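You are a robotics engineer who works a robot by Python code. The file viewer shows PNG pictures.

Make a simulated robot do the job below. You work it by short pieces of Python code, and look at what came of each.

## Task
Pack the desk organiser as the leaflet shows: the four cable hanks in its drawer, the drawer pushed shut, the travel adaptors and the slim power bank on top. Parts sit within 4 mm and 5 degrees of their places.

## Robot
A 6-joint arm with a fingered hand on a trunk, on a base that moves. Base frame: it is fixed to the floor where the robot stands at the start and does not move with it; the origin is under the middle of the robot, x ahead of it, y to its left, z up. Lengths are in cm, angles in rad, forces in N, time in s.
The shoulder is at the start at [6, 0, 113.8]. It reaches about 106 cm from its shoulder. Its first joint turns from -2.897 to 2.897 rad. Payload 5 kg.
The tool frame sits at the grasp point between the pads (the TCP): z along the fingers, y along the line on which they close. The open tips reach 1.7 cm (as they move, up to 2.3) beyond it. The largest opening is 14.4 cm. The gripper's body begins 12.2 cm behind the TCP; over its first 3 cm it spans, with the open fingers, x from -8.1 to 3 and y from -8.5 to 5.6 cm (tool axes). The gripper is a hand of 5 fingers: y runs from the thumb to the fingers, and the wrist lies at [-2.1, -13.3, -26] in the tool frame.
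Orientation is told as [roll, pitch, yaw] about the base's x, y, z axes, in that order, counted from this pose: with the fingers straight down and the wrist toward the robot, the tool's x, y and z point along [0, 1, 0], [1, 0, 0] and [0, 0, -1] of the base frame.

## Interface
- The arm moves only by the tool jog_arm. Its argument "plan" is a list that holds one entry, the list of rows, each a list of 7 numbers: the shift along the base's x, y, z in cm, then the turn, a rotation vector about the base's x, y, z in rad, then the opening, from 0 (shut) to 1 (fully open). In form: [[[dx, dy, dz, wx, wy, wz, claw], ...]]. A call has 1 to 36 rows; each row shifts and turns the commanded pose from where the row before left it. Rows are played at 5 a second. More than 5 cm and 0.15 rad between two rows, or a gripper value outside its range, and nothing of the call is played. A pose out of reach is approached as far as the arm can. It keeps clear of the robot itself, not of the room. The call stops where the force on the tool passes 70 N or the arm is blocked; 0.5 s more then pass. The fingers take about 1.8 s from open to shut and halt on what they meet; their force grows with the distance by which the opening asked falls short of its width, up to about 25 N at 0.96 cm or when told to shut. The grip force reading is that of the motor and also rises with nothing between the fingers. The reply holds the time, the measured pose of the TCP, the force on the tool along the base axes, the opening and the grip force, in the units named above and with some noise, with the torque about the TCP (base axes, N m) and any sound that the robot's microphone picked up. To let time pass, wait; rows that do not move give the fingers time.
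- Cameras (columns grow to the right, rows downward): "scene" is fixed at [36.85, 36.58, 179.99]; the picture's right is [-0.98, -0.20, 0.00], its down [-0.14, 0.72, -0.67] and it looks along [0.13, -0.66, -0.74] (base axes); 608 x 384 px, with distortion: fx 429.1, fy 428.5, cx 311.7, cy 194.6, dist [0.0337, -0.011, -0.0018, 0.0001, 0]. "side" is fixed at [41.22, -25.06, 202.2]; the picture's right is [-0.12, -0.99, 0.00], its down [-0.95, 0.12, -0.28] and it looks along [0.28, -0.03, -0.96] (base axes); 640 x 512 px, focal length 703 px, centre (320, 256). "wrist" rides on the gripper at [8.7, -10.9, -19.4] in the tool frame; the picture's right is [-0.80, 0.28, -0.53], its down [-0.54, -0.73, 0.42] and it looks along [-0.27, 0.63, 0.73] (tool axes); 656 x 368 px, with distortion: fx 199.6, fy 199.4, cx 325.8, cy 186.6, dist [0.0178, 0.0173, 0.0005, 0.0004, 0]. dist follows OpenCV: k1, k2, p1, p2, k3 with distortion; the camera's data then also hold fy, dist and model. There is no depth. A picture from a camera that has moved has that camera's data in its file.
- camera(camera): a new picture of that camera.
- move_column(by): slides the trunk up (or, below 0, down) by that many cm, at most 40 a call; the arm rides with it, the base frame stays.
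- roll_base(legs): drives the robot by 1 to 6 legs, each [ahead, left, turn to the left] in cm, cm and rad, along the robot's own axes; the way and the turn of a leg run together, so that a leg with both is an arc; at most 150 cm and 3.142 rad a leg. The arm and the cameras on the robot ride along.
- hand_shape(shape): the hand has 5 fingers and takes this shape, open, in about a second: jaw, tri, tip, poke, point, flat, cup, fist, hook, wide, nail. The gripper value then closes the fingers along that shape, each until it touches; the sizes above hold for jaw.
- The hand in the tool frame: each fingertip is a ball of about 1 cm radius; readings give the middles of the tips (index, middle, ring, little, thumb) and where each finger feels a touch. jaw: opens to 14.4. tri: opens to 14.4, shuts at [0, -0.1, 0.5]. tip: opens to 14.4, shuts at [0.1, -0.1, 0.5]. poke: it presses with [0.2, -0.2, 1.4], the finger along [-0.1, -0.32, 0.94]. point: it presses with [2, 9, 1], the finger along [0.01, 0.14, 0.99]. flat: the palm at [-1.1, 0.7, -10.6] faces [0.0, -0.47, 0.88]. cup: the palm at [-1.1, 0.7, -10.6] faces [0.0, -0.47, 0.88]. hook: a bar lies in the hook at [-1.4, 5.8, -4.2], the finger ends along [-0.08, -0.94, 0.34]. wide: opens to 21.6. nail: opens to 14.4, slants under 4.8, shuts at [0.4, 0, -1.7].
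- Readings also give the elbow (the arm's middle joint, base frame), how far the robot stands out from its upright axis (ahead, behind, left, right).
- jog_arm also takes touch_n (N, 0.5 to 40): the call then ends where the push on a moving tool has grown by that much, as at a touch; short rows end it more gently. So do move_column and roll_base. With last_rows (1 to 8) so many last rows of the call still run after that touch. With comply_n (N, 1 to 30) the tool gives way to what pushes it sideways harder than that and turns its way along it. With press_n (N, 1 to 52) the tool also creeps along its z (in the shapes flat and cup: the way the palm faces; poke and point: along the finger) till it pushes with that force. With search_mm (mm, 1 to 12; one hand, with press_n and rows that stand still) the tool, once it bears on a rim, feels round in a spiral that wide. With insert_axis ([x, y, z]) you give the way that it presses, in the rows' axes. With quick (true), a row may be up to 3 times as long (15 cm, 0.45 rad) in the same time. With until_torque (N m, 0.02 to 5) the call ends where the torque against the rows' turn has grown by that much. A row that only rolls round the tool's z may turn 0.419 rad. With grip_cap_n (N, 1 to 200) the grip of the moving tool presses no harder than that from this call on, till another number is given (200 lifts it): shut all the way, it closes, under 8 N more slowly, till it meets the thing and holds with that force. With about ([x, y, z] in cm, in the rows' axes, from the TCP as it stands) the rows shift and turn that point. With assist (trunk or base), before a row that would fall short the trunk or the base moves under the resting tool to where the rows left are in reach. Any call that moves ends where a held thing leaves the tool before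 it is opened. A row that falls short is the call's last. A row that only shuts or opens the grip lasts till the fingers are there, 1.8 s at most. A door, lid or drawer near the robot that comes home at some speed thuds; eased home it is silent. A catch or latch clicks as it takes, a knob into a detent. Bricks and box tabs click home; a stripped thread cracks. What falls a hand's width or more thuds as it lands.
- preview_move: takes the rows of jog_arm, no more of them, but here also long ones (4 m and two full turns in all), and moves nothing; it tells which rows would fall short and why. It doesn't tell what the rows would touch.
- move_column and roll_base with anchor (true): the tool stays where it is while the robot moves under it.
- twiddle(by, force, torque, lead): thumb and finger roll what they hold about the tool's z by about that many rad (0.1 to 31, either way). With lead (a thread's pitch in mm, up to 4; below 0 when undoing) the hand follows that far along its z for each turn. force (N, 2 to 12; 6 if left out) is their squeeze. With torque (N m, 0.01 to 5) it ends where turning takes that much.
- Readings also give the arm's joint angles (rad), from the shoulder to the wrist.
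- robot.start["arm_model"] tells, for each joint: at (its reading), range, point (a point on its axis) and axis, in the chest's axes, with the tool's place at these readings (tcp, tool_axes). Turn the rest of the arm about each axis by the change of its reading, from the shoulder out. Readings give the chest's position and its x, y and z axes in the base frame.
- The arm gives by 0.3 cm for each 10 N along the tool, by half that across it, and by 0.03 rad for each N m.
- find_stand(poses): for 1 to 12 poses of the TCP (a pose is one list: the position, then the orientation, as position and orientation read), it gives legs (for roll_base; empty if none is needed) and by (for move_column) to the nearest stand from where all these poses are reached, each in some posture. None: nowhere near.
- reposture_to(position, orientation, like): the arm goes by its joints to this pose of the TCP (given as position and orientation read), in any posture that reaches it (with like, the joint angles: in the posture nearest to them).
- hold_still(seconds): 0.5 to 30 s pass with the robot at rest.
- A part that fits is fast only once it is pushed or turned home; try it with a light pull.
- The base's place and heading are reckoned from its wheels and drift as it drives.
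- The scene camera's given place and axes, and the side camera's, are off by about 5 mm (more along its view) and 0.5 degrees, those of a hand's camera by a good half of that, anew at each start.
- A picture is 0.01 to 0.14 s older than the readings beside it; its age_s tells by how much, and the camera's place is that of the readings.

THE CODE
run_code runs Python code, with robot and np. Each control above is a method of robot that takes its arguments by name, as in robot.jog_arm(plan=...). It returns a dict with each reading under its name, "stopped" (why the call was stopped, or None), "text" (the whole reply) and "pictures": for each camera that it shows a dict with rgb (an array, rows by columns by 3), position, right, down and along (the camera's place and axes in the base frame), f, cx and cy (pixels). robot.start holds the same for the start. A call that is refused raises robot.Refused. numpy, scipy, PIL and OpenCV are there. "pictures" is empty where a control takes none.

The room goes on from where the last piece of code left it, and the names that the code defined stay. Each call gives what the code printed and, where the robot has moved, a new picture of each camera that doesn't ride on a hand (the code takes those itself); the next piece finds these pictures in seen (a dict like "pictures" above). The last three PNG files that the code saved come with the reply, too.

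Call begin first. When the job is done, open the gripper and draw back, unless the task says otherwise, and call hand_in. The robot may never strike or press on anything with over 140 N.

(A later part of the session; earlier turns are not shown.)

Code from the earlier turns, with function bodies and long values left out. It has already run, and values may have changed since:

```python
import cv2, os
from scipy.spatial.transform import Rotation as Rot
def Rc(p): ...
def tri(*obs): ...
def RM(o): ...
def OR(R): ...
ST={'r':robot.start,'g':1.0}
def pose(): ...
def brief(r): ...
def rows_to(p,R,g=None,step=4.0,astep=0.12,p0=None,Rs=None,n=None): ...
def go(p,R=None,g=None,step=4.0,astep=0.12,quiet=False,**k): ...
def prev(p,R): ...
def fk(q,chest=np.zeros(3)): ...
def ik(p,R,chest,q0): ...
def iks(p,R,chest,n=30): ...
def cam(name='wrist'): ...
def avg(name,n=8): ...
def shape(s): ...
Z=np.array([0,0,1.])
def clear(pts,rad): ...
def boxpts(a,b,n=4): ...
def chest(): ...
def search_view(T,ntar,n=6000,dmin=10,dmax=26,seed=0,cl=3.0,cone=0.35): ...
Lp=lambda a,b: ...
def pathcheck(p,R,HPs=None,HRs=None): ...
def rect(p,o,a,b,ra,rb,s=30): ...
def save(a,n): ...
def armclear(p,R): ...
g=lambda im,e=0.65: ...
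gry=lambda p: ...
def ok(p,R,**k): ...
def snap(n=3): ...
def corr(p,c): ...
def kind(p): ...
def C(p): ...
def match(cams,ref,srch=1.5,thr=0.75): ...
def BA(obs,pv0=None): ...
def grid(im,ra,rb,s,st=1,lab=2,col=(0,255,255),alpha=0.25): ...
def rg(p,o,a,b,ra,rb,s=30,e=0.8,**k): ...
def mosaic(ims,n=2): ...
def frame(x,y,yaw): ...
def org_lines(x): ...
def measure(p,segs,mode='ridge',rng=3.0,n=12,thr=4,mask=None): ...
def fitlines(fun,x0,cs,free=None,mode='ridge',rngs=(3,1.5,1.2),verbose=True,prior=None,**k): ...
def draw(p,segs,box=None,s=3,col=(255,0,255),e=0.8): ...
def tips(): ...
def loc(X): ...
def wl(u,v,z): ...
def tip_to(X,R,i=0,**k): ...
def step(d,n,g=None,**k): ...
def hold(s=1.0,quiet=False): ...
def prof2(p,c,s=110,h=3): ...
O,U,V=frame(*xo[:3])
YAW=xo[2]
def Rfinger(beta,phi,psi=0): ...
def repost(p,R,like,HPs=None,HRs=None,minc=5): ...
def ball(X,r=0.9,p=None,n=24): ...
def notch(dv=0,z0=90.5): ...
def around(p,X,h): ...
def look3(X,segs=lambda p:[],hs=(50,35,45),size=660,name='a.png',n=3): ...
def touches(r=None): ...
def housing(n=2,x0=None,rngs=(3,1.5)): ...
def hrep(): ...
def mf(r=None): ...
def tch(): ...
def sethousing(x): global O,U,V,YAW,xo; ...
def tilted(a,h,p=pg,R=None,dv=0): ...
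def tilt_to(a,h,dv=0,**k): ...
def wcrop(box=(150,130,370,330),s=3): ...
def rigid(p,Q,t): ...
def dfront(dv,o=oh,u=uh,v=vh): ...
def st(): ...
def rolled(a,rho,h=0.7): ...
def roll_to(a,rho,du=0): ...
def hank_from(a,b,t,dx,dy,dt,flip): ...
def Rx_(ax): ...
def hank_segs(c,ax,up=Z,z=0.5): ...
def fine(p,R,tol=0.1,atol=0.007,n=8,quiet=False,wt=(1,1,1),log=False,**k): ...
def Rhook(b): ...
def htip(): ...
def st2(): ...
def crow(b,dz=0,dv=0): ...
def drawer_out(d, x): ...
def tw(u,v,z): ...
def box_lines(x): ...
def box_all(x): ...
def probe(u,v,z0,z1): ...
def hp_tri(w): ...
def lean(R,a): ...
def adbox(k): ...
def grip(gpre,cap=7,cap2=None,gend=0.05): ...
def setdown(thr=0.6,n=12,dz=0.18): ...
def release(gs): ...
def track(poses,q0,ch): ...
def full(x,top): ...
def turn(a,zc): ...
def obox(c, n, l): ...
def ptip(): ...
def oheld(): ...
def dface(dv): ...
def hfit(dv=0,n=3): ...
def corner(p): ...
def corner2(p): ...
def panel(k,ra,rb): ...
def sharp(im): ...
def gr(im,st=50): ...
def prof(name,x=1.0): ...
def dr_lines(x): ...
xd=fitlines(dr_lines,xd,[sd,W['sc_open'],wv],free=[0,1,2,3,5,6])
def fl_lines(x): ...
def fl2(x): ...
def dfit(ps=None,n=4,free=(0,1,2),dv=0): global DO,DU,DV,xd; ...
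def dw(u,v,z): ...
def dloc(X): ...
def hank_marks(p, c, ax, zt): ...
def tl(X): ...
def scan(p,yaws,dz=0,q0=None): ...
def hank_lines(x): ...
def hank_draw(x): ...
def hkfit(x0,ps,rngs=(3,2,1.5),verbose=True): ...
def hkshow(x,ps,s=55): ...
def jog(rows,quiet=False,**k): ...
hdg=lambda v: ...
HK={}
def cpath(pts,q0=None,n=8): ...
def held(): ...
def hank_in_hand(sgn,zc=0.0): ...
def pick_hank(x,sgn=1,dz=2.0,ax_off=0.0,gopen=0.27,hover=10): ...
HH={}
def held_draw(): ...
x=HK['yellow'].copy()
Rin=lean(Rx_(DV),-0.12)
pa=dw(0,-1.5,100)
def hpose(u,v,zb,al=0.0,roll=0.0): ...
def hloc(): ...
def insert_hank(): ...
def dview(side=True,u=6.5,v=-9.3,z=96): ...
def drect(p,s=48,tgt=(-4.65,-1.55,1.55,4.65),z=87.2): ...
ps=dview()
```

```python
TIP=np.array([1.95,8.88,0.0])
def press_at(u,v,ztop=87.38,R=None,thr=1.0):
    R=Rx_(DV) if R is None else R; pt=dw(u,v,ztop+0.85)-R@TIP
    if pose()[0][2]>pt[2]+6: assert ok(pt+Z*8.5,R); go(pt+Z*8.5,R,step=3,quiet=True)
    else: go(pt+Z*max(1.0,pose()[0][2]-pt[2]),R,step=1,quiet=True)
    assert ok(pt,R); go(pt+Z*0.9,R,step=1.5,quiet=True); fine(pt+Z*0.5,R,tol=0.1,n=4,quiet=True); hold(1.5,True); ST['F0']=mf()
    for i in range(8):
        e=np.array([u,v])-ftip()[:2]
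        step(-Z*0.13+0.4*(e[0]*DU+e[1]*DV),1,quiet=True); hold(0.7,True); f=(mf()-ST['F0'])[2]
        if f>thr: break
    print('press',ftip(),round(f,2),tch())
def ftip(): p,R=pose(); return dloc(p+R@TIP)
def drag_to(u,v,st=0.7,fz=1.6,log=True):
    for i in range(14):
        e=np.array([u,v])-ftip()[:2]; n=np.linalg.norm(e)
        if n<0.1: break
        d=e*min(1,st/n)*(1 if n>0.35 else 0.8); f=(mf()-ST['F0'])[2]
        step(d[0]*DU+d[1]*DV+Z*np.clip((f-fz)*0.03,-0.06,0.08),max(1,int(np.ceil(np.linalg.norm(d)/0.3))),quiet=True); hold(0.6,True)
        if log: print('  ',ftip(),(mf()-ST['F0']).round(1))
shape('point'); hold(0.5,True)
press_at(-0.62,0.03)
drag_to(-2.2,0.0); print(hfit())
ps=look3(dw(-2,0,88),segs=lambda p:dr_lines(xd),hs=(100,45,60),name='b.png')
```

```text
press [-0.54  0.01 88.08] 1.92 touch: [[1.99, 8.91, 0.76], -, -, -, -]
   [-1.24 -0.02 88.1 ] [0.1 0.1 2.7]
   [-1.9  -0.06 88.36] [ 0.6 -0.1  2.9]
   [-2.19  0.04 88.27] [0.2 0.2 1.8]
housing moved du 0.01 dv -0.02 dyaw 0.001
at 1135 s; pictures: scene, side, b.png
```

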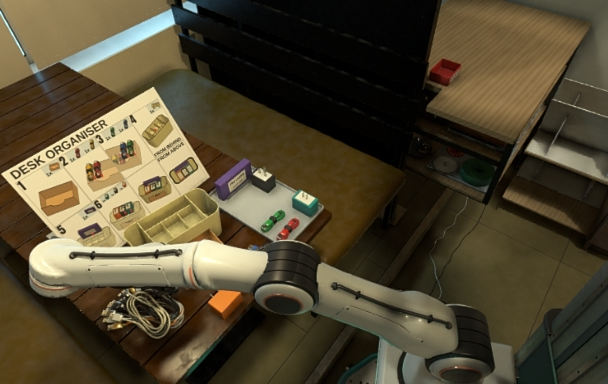

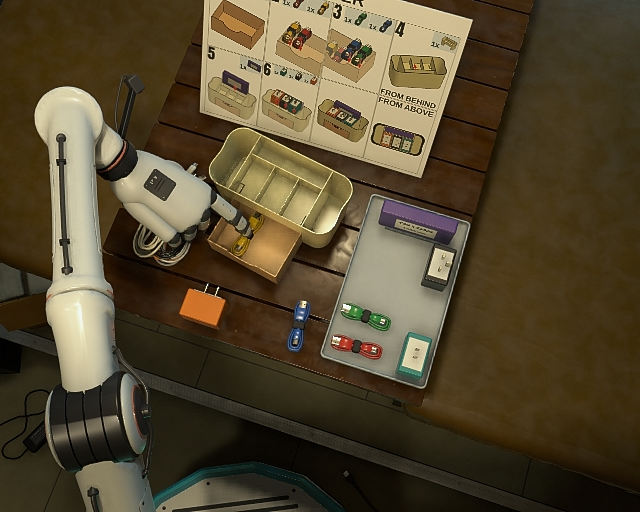

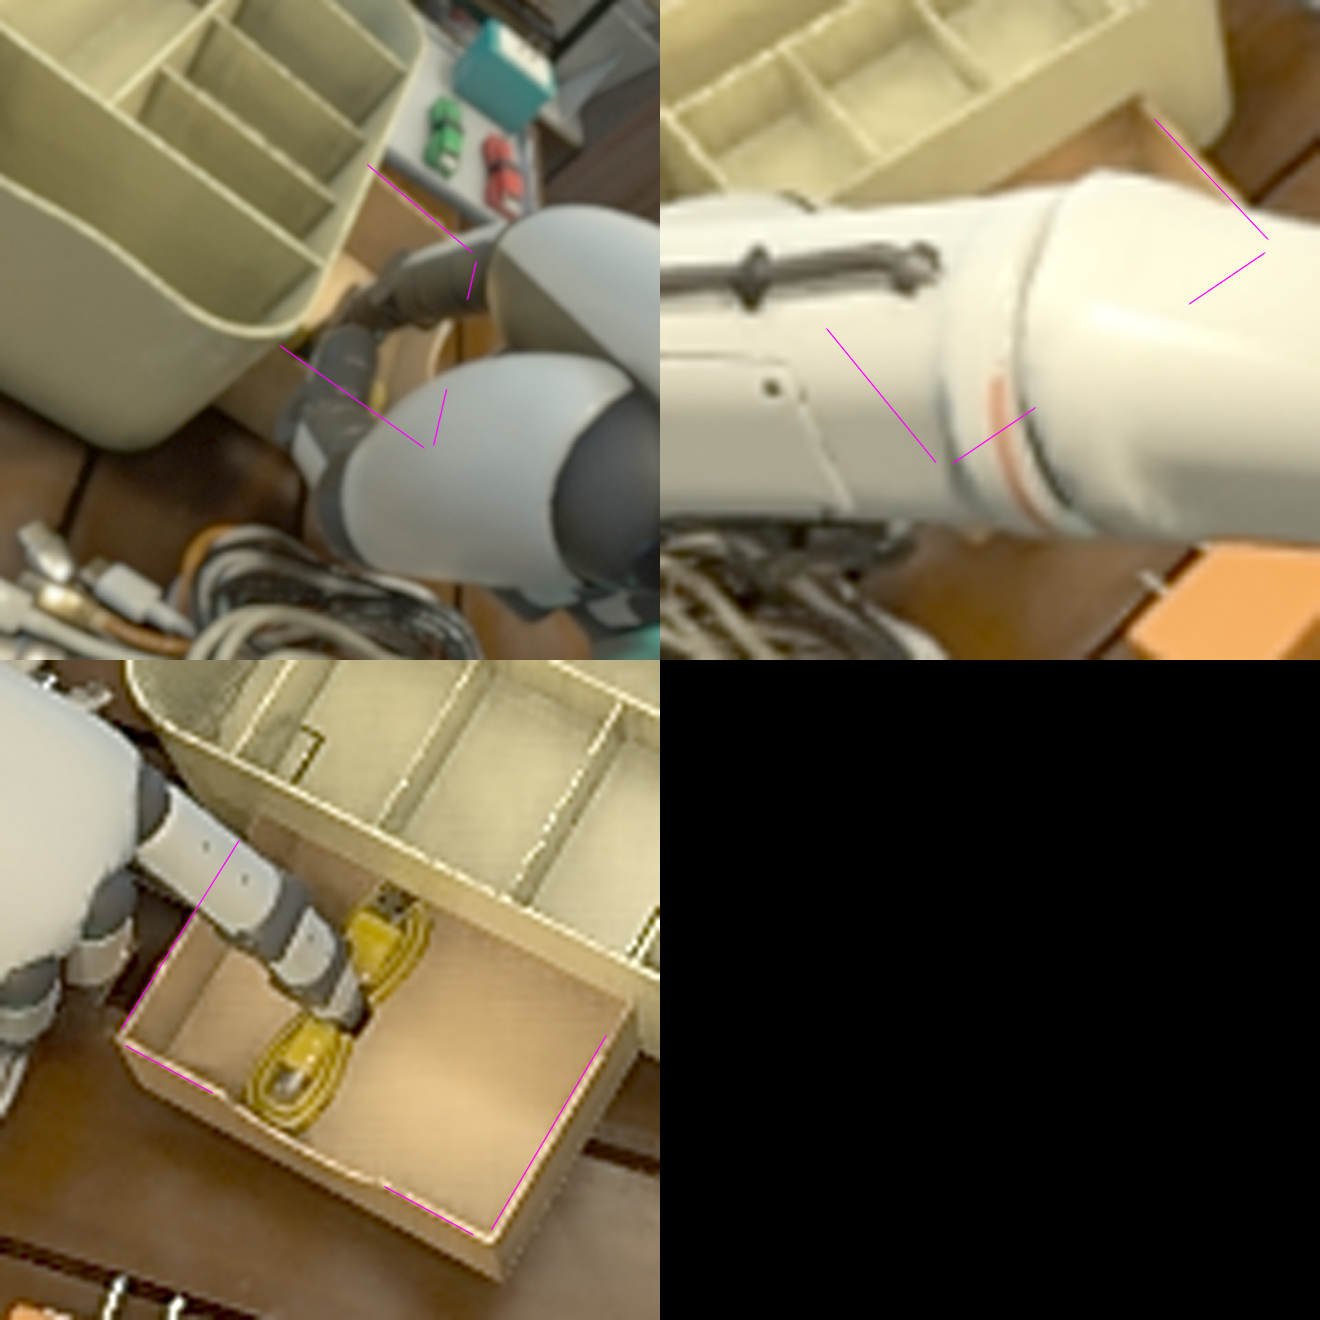

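```python
im0=drect(ps[2]); drag_to(-3.9,0.0)
step(Z*1.2,2,quiet=True); hold(0.5,True); sd=C(avg('side',8)); print(dfit([sd]))
save(np.hstack([im0,drect(sd)]),'a.png')
```

```text
[-2.78 -0.01 88.25] [ 0.1 -0.   2.4]
   [-3.66 -0.12 88.22] [-0.3  0.2  2.7]
   [-3.83 -0.03 88.2 ] [-0.   0.2  1.6]
drawer u -0.05 front v -8.30 yaw -0.013
at 1140 s; pictures: scene, side, a.png
```

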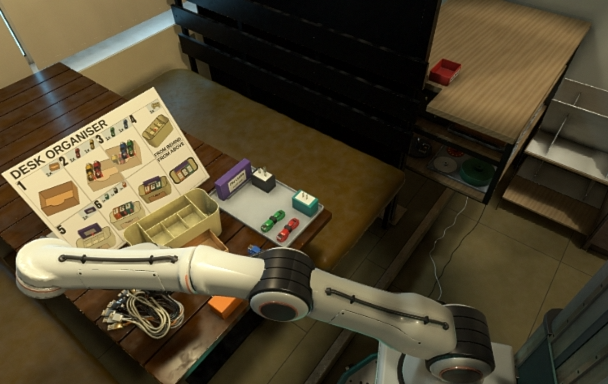

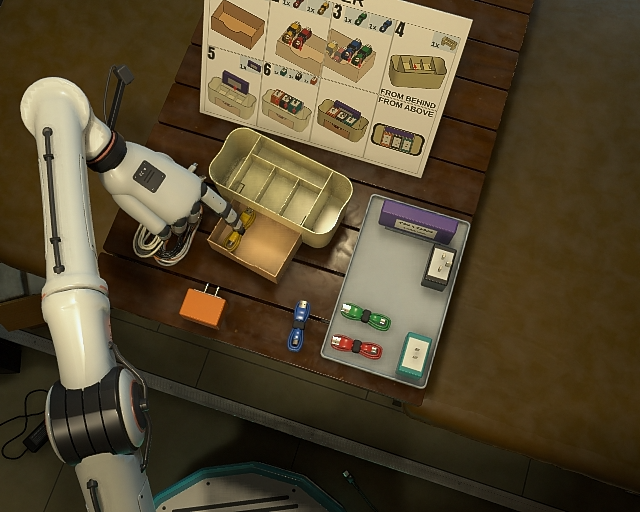

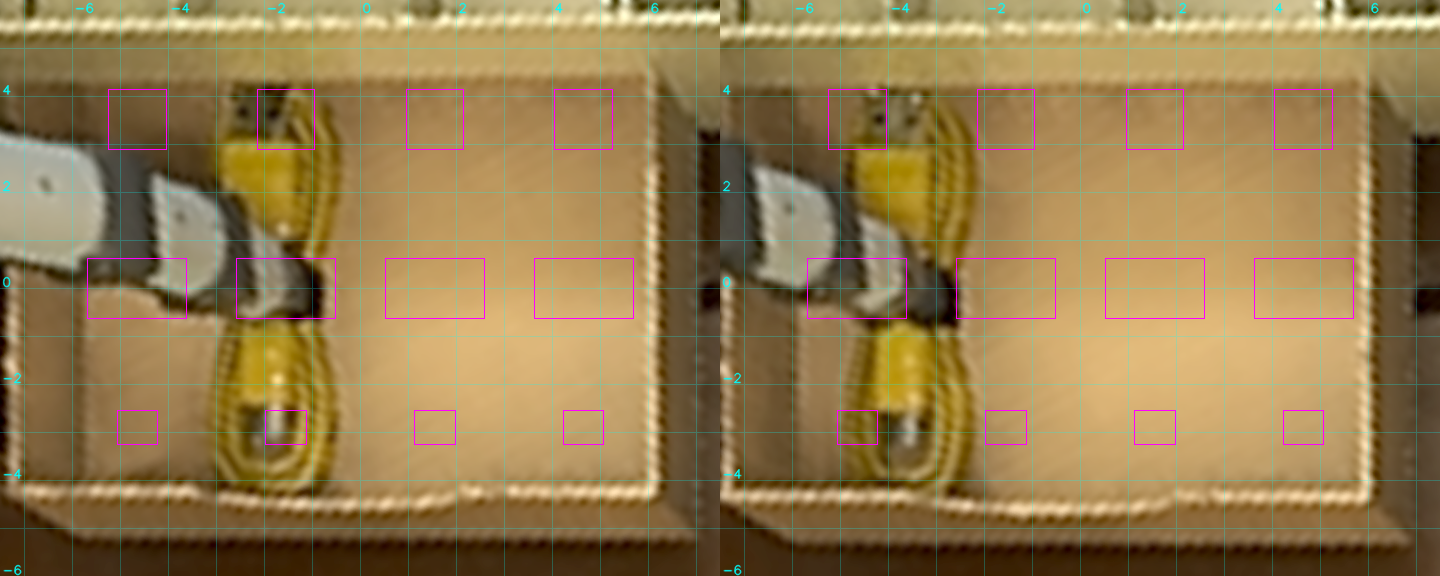

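```python
t=ftip(); press_at(t[0],t[1]); t=ftip(); drag_to(t[0]-0.87,t[1]+0.08,st=0.45)
step(Z*2,3,quiet=True); step(Z*7-DV*1,3,quiet=True)
def dshow(ps,name='a.png'):
    global xd
    ims=[]
    for p in ps[::-1]:
        print(kind(p),dfit([p])); ims.insert(0,drect(p))
    save(np.hstack(ims),name)
ps=dview(); dshow(ps)
```

```text
press [-3.94 -0.07 88.02] 1.88 touch: [[1.95, 8.94, 0.88], -, -, -, -]
   [-4.4   0.01 88.16] [ 0.2 -0.1  2.2]
   [-4.73 -0.06 88.23] [-0.1 -0.4  1.9]
   [-4.88 -0.1  88.2 ] [ 0.3 -0.1  1.9]
   [-4.84  0.06 88.13] [-0.3 -0.7  1.8]
drawer u -0.07 front v -8.31 yaw -0.012
side drawer u -0.06 front v -8.30 yaw -0.013
wrist drawer u -0.23 front v -8.32 yaw -0.013
at 1165 s; pictures: scene, side, a.png
```

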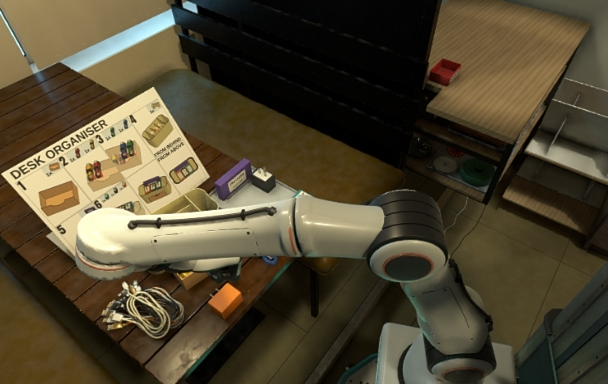

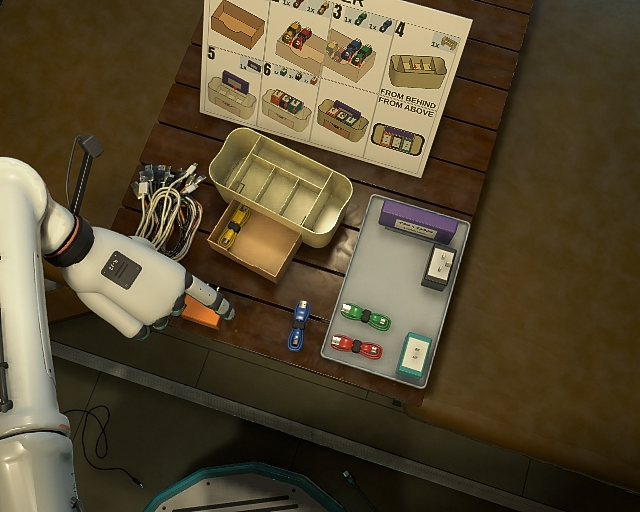

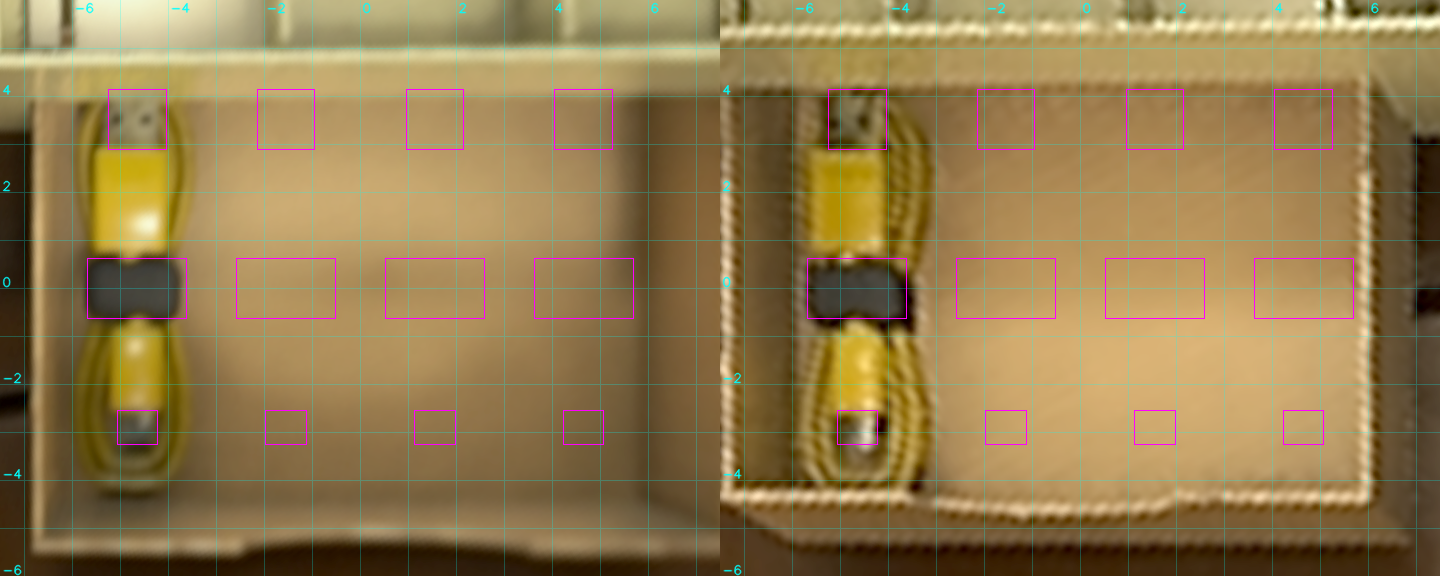

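```python
def wdrag(A,B,R,ztop=87.35):
    a=dloc(np.array([A[0],A[1],0])); b=dloc(np.array([B[0],B[1],0]))
    pt=dw(a[0],a[1],ztop+0.85)-R@TIP
    p=pose()[0]
    if p[2]<pt[2]+8: go(np.array([p[0],p[1],pt[2]+8.5]),quiet=True)
    press_at(a[0],a[1],ztop,R); t=ftip(); drag_to(t[0]+b[0]-a[0],t[1]+b[1]-a[1],st=1.2,log=False); print(ftip(),b); step(Z*3,3,quiet=True)
dfit(ps)
Rw=RM([0,0,-1.3]); go(tw(-12,-2,103),Rw,quiet=True)
wdrag(HK['green'],tw(0.3,12.2,0),Rw)
wdrag(HK['red'],tw(0.0,3.2,0),Rw)
step(Z*10,3,quiet=True); shape('tip'); release([0.27])
go(tw(-24,-4,104),RM([0,0,-1.6]),quiet=True); hold(0.5,True); sd=C(avg('side',8))
for nm,c in [('green',tw(0.3,12.2,0)),('red',tw(0,3.2,0))]:
    HK[nm]=hkfit([c[0],c[1],HK[nm][2],85.3],[sd]); print(nm,tl([HK[nm][0],HK[nm][1],0]))
save(mosaic([hkshow(HK[k],[sd])[0] for k in ('green','red')]),'a.png')
```

```text
press [22.69 -2.91 88.18] 1.32 touch: [[2.08, 9.03, 0.88], -, -, -, -]
[21.74  4.14 88.2 ] [21.57  4.2   0.  ]
press [23.8  -8.05 88.13] 1.66 touch: [[2.02, 8.89, 0.76], -, -, -, -]
[23.15 -4.64 88.24] [23.03 -4.68  0.  ]
released 3.76 None
fit [69.719, -38.609, 1.074, 85.3] [(37, 0.11)]
green [ 0.57 12.    0.  ]
fit [61.705, -34.426, 1.242, 85.3] [(40, 0.25)]
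red [0.09 2.97 0.  ]
at 1221 s; pictures: scene, side, a.png
```

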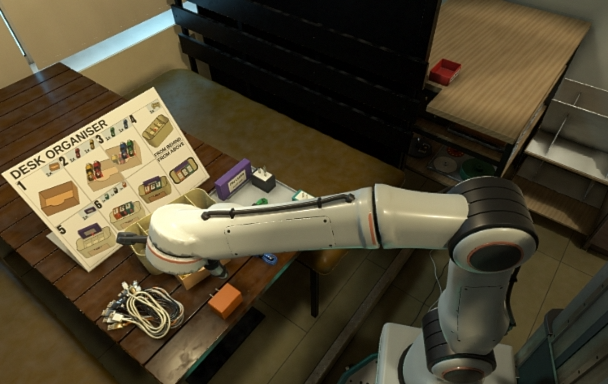

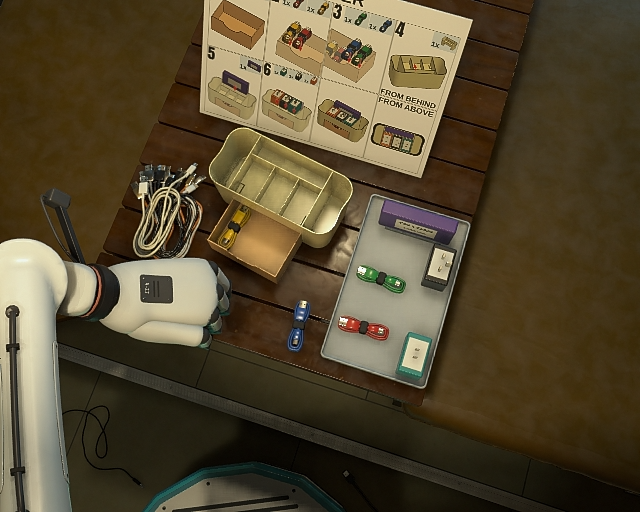

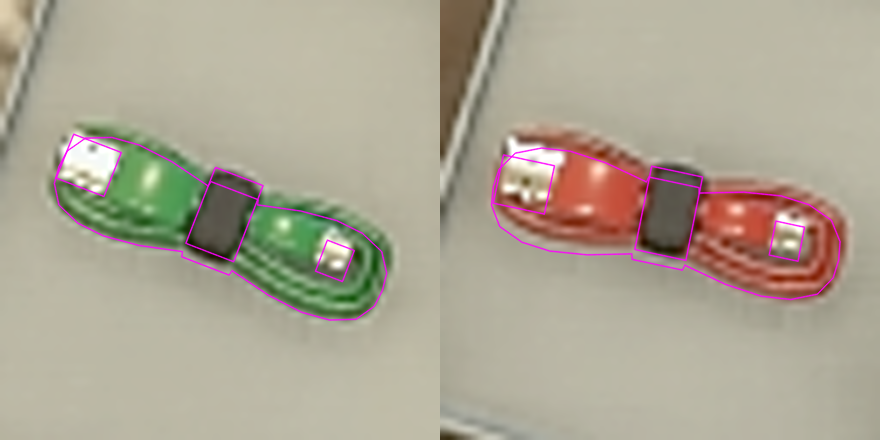

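```python
def hkmask(p,x,name):
    a=np.array([np.cos(x[2]),np.sin(x[2]),0]); b=np.cross(Z,a); s=30; o=np.array([x[0],x[1],x[3]+0.75])
    im=cv2.GaussianBlur(rect(p,o,a,b,(-5.5,5.5),(-2.4,2.4),s),(0,0),2).astype(float); R_,G_,B_=im.transpose(2,0,1); S=im.sum(2)+1
    f={'red':(R_-G_)/S,'green':(G_-R_)/S,'blue':(B_-R_)/S,'yellow':(G_-B_)/S}[name]
    bg=np.median(np.r_[f[:8].ravel(),f[-8:].ravel()]); fg=np.percentile(f,85); m=(f>bg+0.35*(fg-bg)).astype(np.uint8)
    pts=cv2.findNonZero(cv2.morphologyEx(m,cv2.MORPH_OPEN,np.ones((5,5),np.uint8))); h=np.zeros_like(m); cv2.fillConvexPoly(h,cv2.convexHull(pts),1)
    M=cv2.moments(h); cx,cy=M['m10']/M['m00']/s-5.5,2.4-M['m01']/M['m00']/s; th=-0.5*np.arctan2(2*M['mu11'],M['mu20']-M['mu02'])
    c=o+a*cx+b*cy; y=np.array([c[0],c[1],x[2]+th,x[3]]); print(name,np.round(y,3).tolist(),'shift %.2f %.2f %.3f'%(cx,cy,th)); return y
for nm in ('green','red','blue'): HK[nm]=hkmask(sd,HK[nm],nm)
save(mosaic([hkshow(HK[k],[sd])[0] for k in ('green','red','blue')],3),'a.png')
go(tw(-8,2,103),RM([0,0,-0.9]),quiet=True)
pick_hank(HK['red'])
step(Z*10,4,quiet=True); hold(0.5,True)
ps=look3(pose()[0],segs=lambda p:held_draw(),hs=(70,35,45),name='b.png')
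```

```text
green [69.809, -38.709, 1.081, 85.3] shift -0.04 -0.13 0.007
red [61.886, -34.624, 1.203, 85.3] shift -0.13 -0.23 -0.039
blue [63.606, -23.971, -0.333, 85.0] shift -0.26 -0.05 -0.004
fine: err [-0.06  0.02  0.02] [-0.0, 0.002, 0.0] it 2
[ 0.23 -0.08 -0.19] None
grip w 1.42 gf 10.0 touch: [[0.08, 1.02, 0.61], -, -, -, [0.1, -1.14, 0.37]]
hank in tool frame {'c': array([ 0.  , -0.07,  2.01]), 'a': array([ 1.,  0., -0.])}
touch: [[0.06, 0.94, 0.63], -, -, -, [0.02, -1.07, 0.45]] 1.42
at 1237 s; pictures: scene, side, a.png, b.png
```

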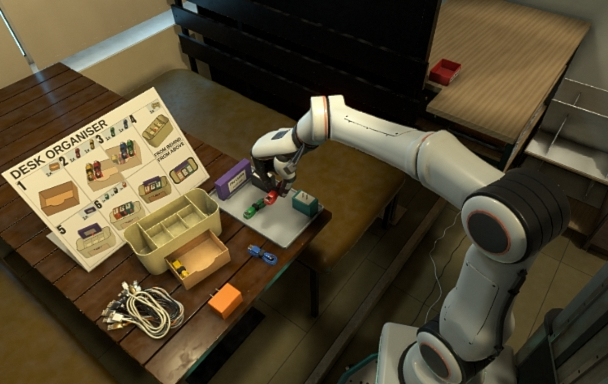

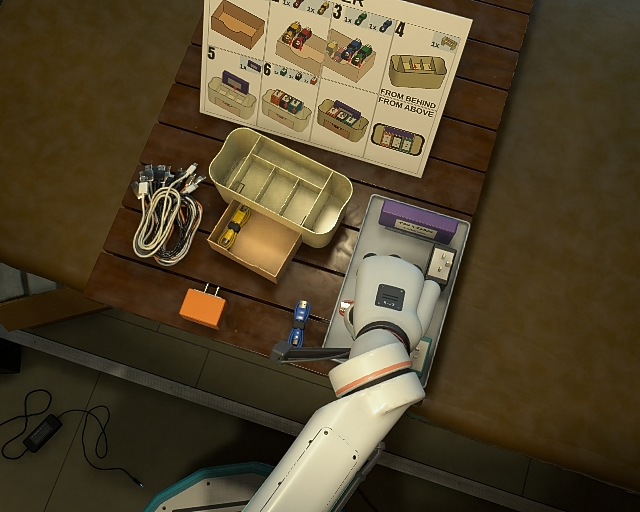

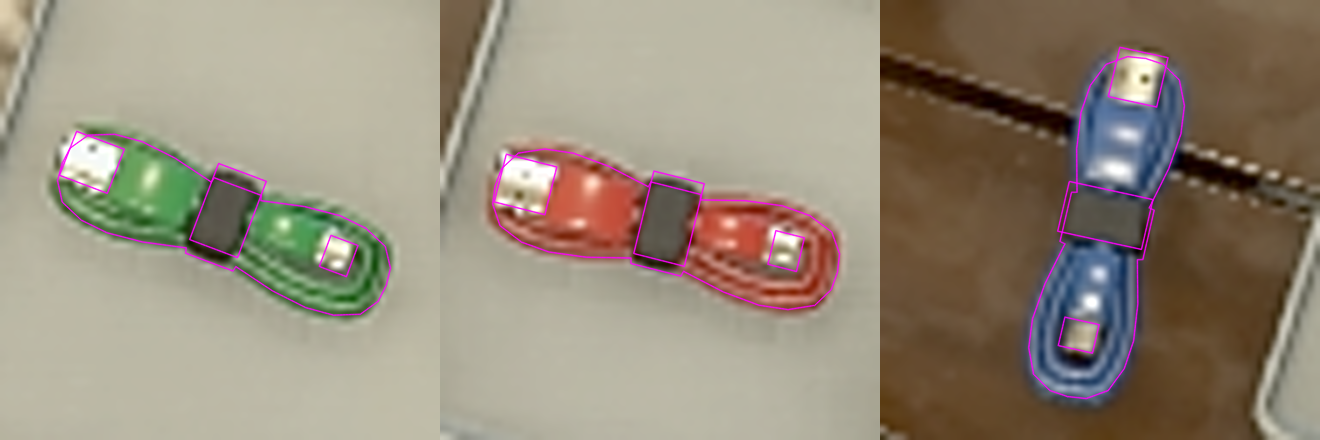

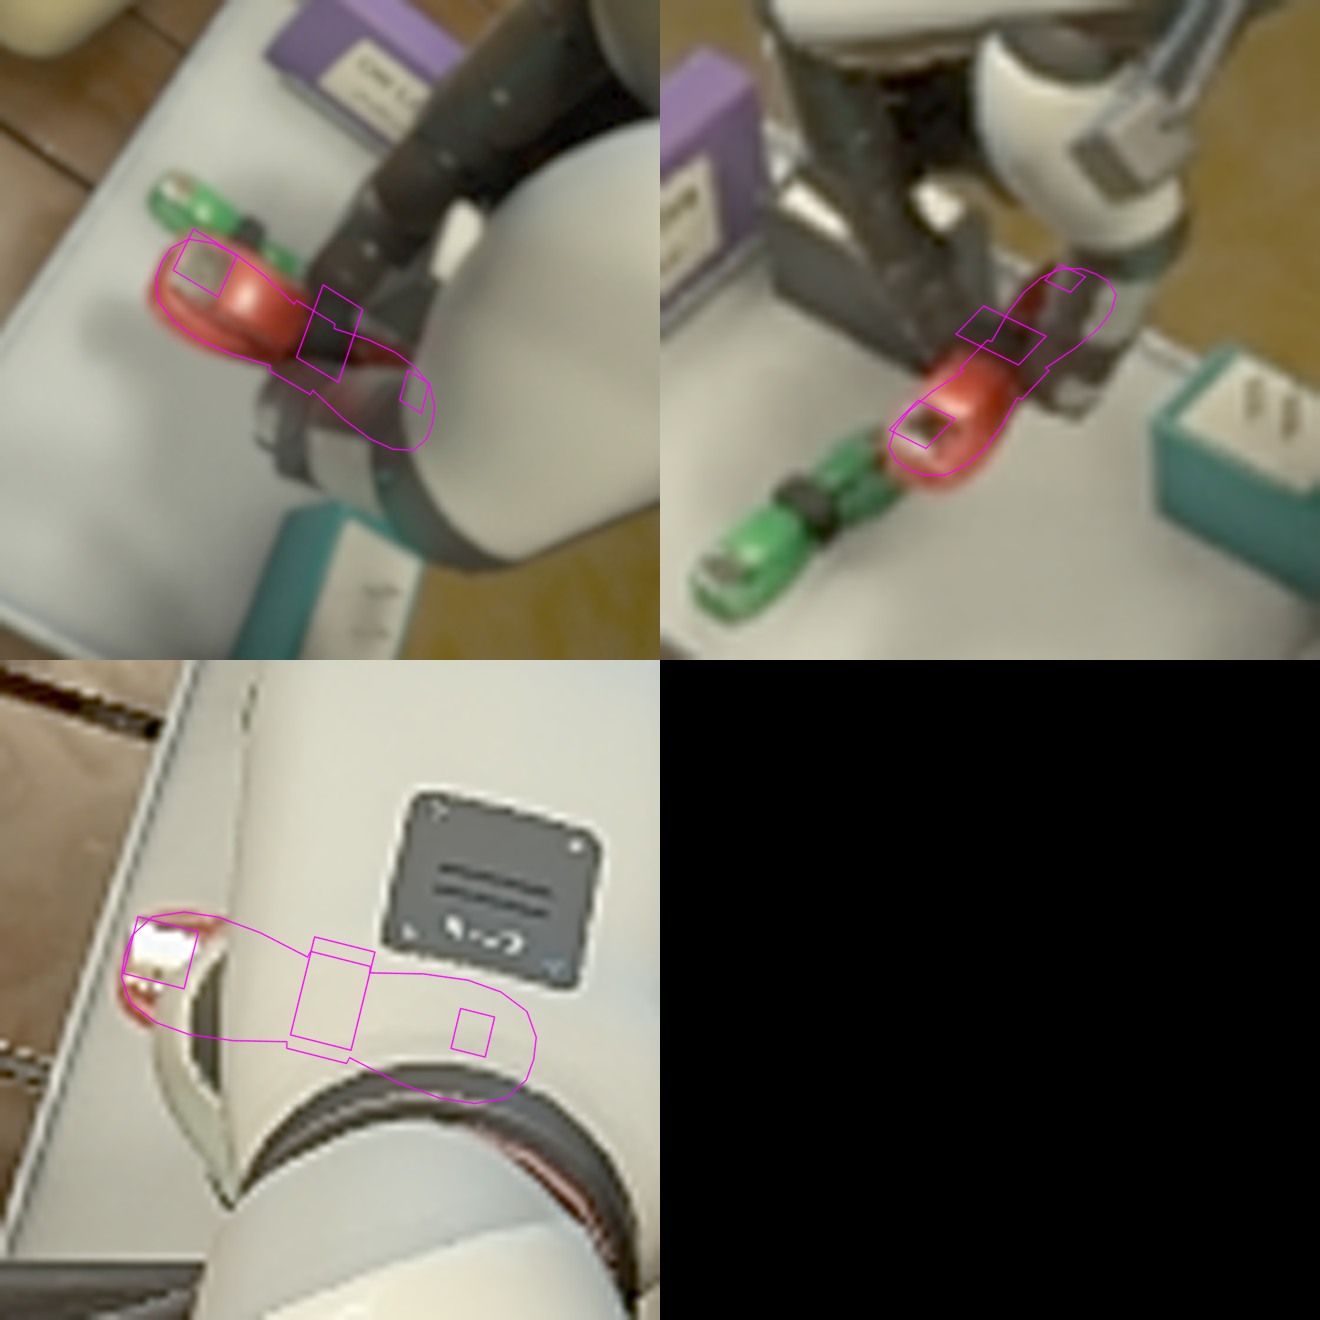

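```python
def to_drawer():
    hold(0.5,True); print(hfit(),dfit(n=6)); xd[:2]-=0.1*U[:2]; globals().update(zip(('DO','DU','DV'),frame(*xd[:3])))
    Rin=lean(Rx_(DV),-0.12); pa=dw(0,-1.5,101)
    assert ok(pa,Rin); go(pa,Rin,step=3,quiet=True); go(dw(0,-1.5,93.5),Rin,step=2,quiet=True); fine(dw(0,-1.4,93.0),Rin,tol=0.15,n=2,quiet=True)
HH['c'][0]+=0.1
to_drawer(); insert_hank()
go(*hpose(0.2,0,86.2,-0.015),step=0.4,astep=0.03,quiet=True); fine(*hpose(0.2,0,85.8,-0.015),tol=0.1,n=3); print(hloc(),hfit())
setdown(thr=0.5,n=7,dz=0.13); print(hloc()); step(Z*0.08,1,quiet=True)
release([0.18]); step(Z*4,6,quiet=True); step(Z*7-DV*1.5,4,quiet=True)
ps=dview(); dshow(ps)
```

```text
housing moved du 0.00 dv -0.00 dyaw 0.000 drawer u -0.06 front v -8.30 yaw -0.013
[ 0.02 -1.5  88.89] housing moved du 0.00 dv 0.02 dyaw 0.000
[ 0.02 -0.61 88.72]
[ 0.09 -0.1  88.77] housing moved du 0.00 dv -0.00 dyaw 0.000
[ 0.01 -0.06 87.64] housing moved du -0.00 dv 0.01 dyaw -0.000
fine: err [-0.05 -0.05 -0.11] [-0.002, 0.002, 0.004] it 3
[ 0.27 -0.01 85.69] housing moved du -0.00 dv -0.00 dyaw -0.000
down at [ 78.96 -18.64  87.28] F0 -0.26 F [-0.2  -0.02  0.95] 4
[ 0.13  0.02 85.27]
released 2.71 None
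drawer u -0.18 front v -8.32 yaw -0.013
side drawer u -0.06 front v -8.32 yaw -0.014
wrist drawer u -0.19 front v -8.58 yaw -0.011
at 1270 s; pictures: scene, side, a.png
```

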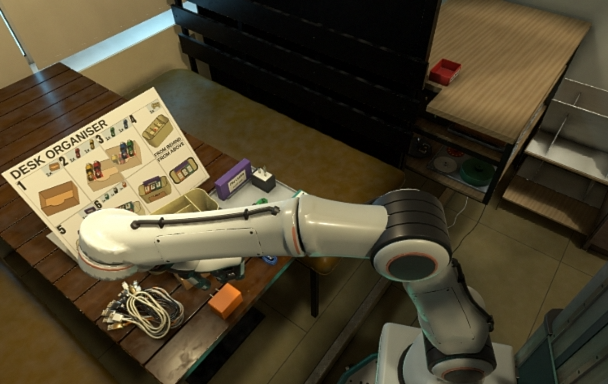

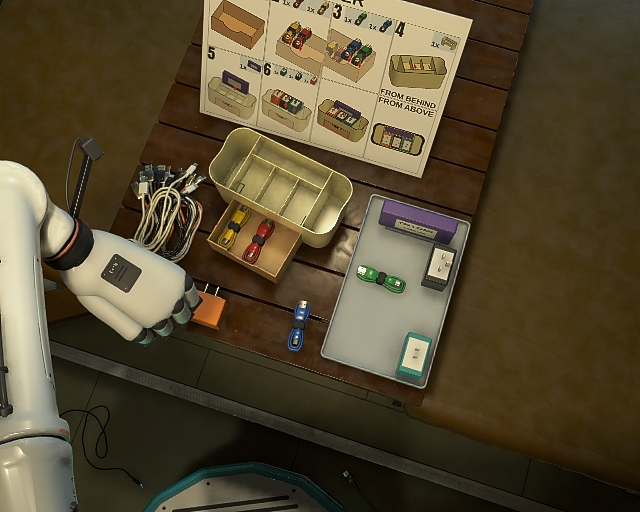

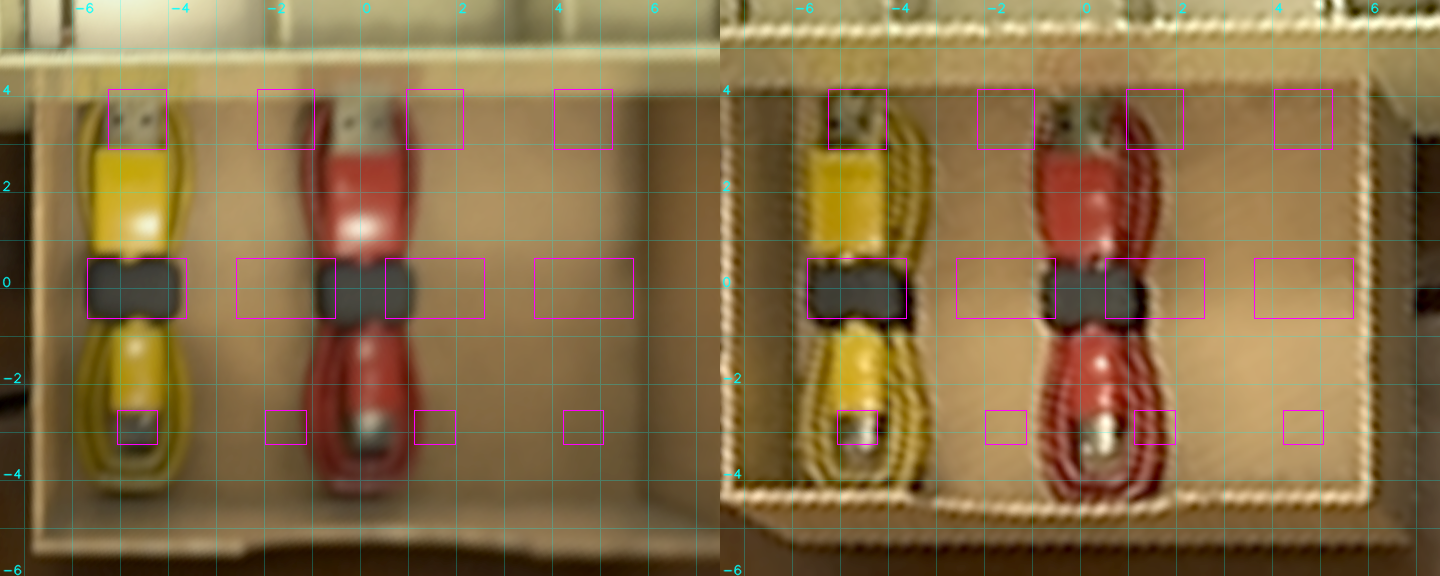

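```python
def dnom(sd_):
    global DO,DU,DV
    dfit([sd_]); xd[:2]-=0.1*U[:2]+0.05*V[:2]; DO,DU,DV=frame(*xd[:3])
def nudge(u,v,du,dv,pv=0.0,pu=0.0):
    press_at(u+pu,v+pv); t=ftip(); drag_to(t[0]+du,t[1]+dv,st=0.6,log=False); print('dragged',ftip()-t)
    step(Z*1.5,3,quiet=True)
dnom(ps[1]); shape('point'); hold(0.5,True)
nudge(0.13,-0.12,-1.68,0.12,pv=-0.3); step(Z*7.5-DV*1,3,quiet=True)
ps=dview(); dshow(ps)
```

```text
press [ 0.2  -0.38 88.26] 1.78 touch: [[2.0, 8.91, 0.82], -, -, -, -]
dragged [-1.69  0.07 -0.1 ]
drawer u -0.19 front v -8.37 yaw -0.011
side drawer u -0.08 front v -8.32 yaw -0.013
wrist drawer u -0.19 front v -8.38 yaw -0.012
at 1295 s; pictures: scene, side, a.png
```

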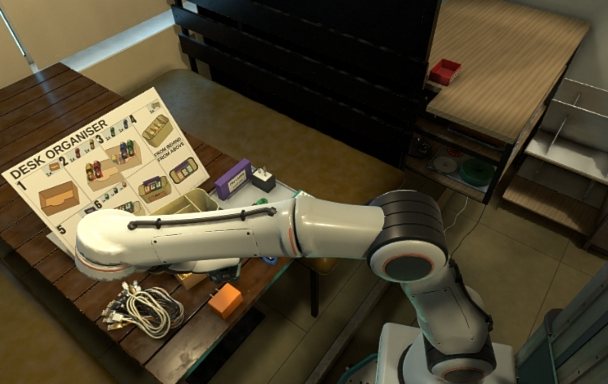

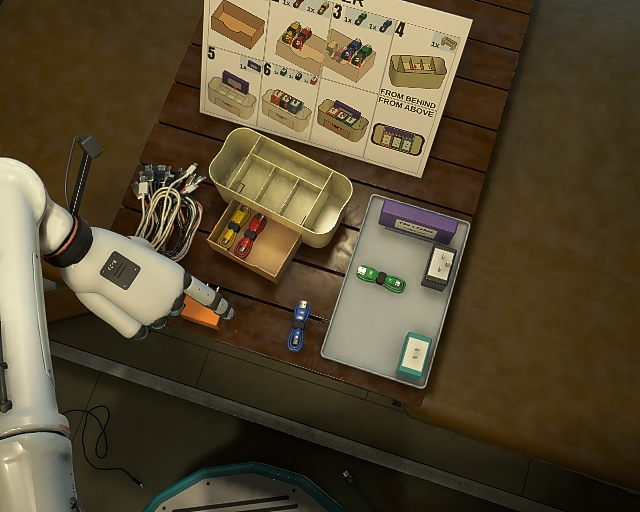

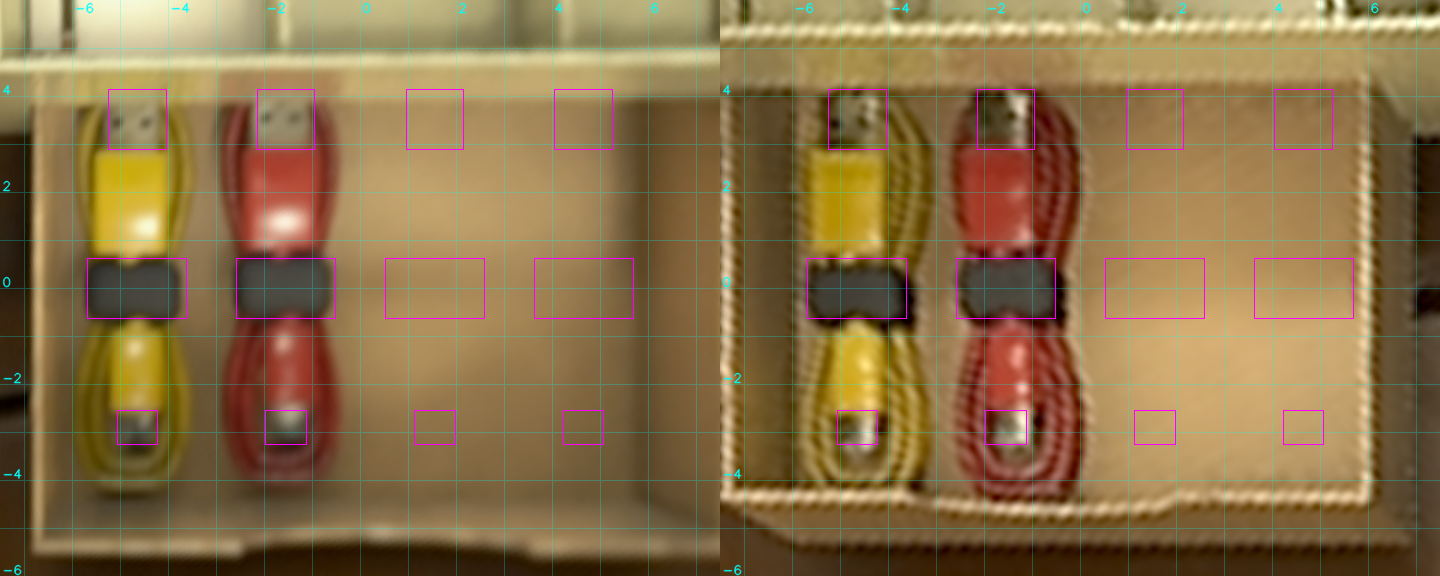

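```python
shape('tip'); release([0.27]); go(tw(-8,4,103),RM([0,0,-0.9]),quiet=True)
pick_hank(HK['green'],dz=2.1); step(Z*10,4,quiet=True)
ps=look3(pose()[0],segs=lambda p:held_draw(),hs=(70,35,45),name='b.png')
to_drawer(); insert_hank()
go(*hpose(1.4,0,87.7,-0.015),step=0.4,astep=0.03,quiet=True); fine(*hpose(1.42,0,87.4,-0.015),tol=0.1,n=3); hold(1,True); print(hloc(),hfit(),mf(),tch())
ps=look3(pose()[0],segs=lambda p:held_draw()+dr_lines(xd),hs=(100,45,60),name='a.png')
```

```text
released 4.02 None
fine: err [-0.16 -0.02 -0.1 ] [-0.002, 0.003, 0.003] it 5
[-0.25 -0.06  0.01] None
grip w 1.66 gf 10.3 touch: [[0.12, 1.0, 0.61], -, -, -, [-0.02, -0.9, 0.42]]
hank in tool frame {'c': array([ 0.1 , -0.07,  1.97]), 'a': array([ 1.,  0., -0.])}
touch: [[0.14, 0.98, 0.55], -, -, -, [-0.07, -0.99, 0.42]] 1.66
housing moved du -0.00 dv -0.02 dyaw -0.000 drawer u -0.08 front v -8.30 yaw -0.013
[ 0.1  -1.49 88.82] housing moved du 0.01 dv 0.03 dyaw 0.000
[ 0.08 -0.54 88.71]
[ 0.07 -0.02 88.56] housing moved du 0.01 dv -0.00 dyaw 0.001
[-0.09  0.04 87.86] housing moved du -0.01 dv -0.01 dyaw -0.001
fine: err [ 0.16 -0.01 -0.19] [-0.003, -0.001, 0.0] it 3
[ 1.34  0.12 87.2 ] housing moved du 0.00 dv -0.00 dyaw 0.000 [ 0.26 -0.11 -0.35] touch: [[0.09, 1.1, 0.65], -, -, -, [0.12, -0.93, 0.37]]
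at 1336 s; pictures: scene, side, b.png, a.png
```

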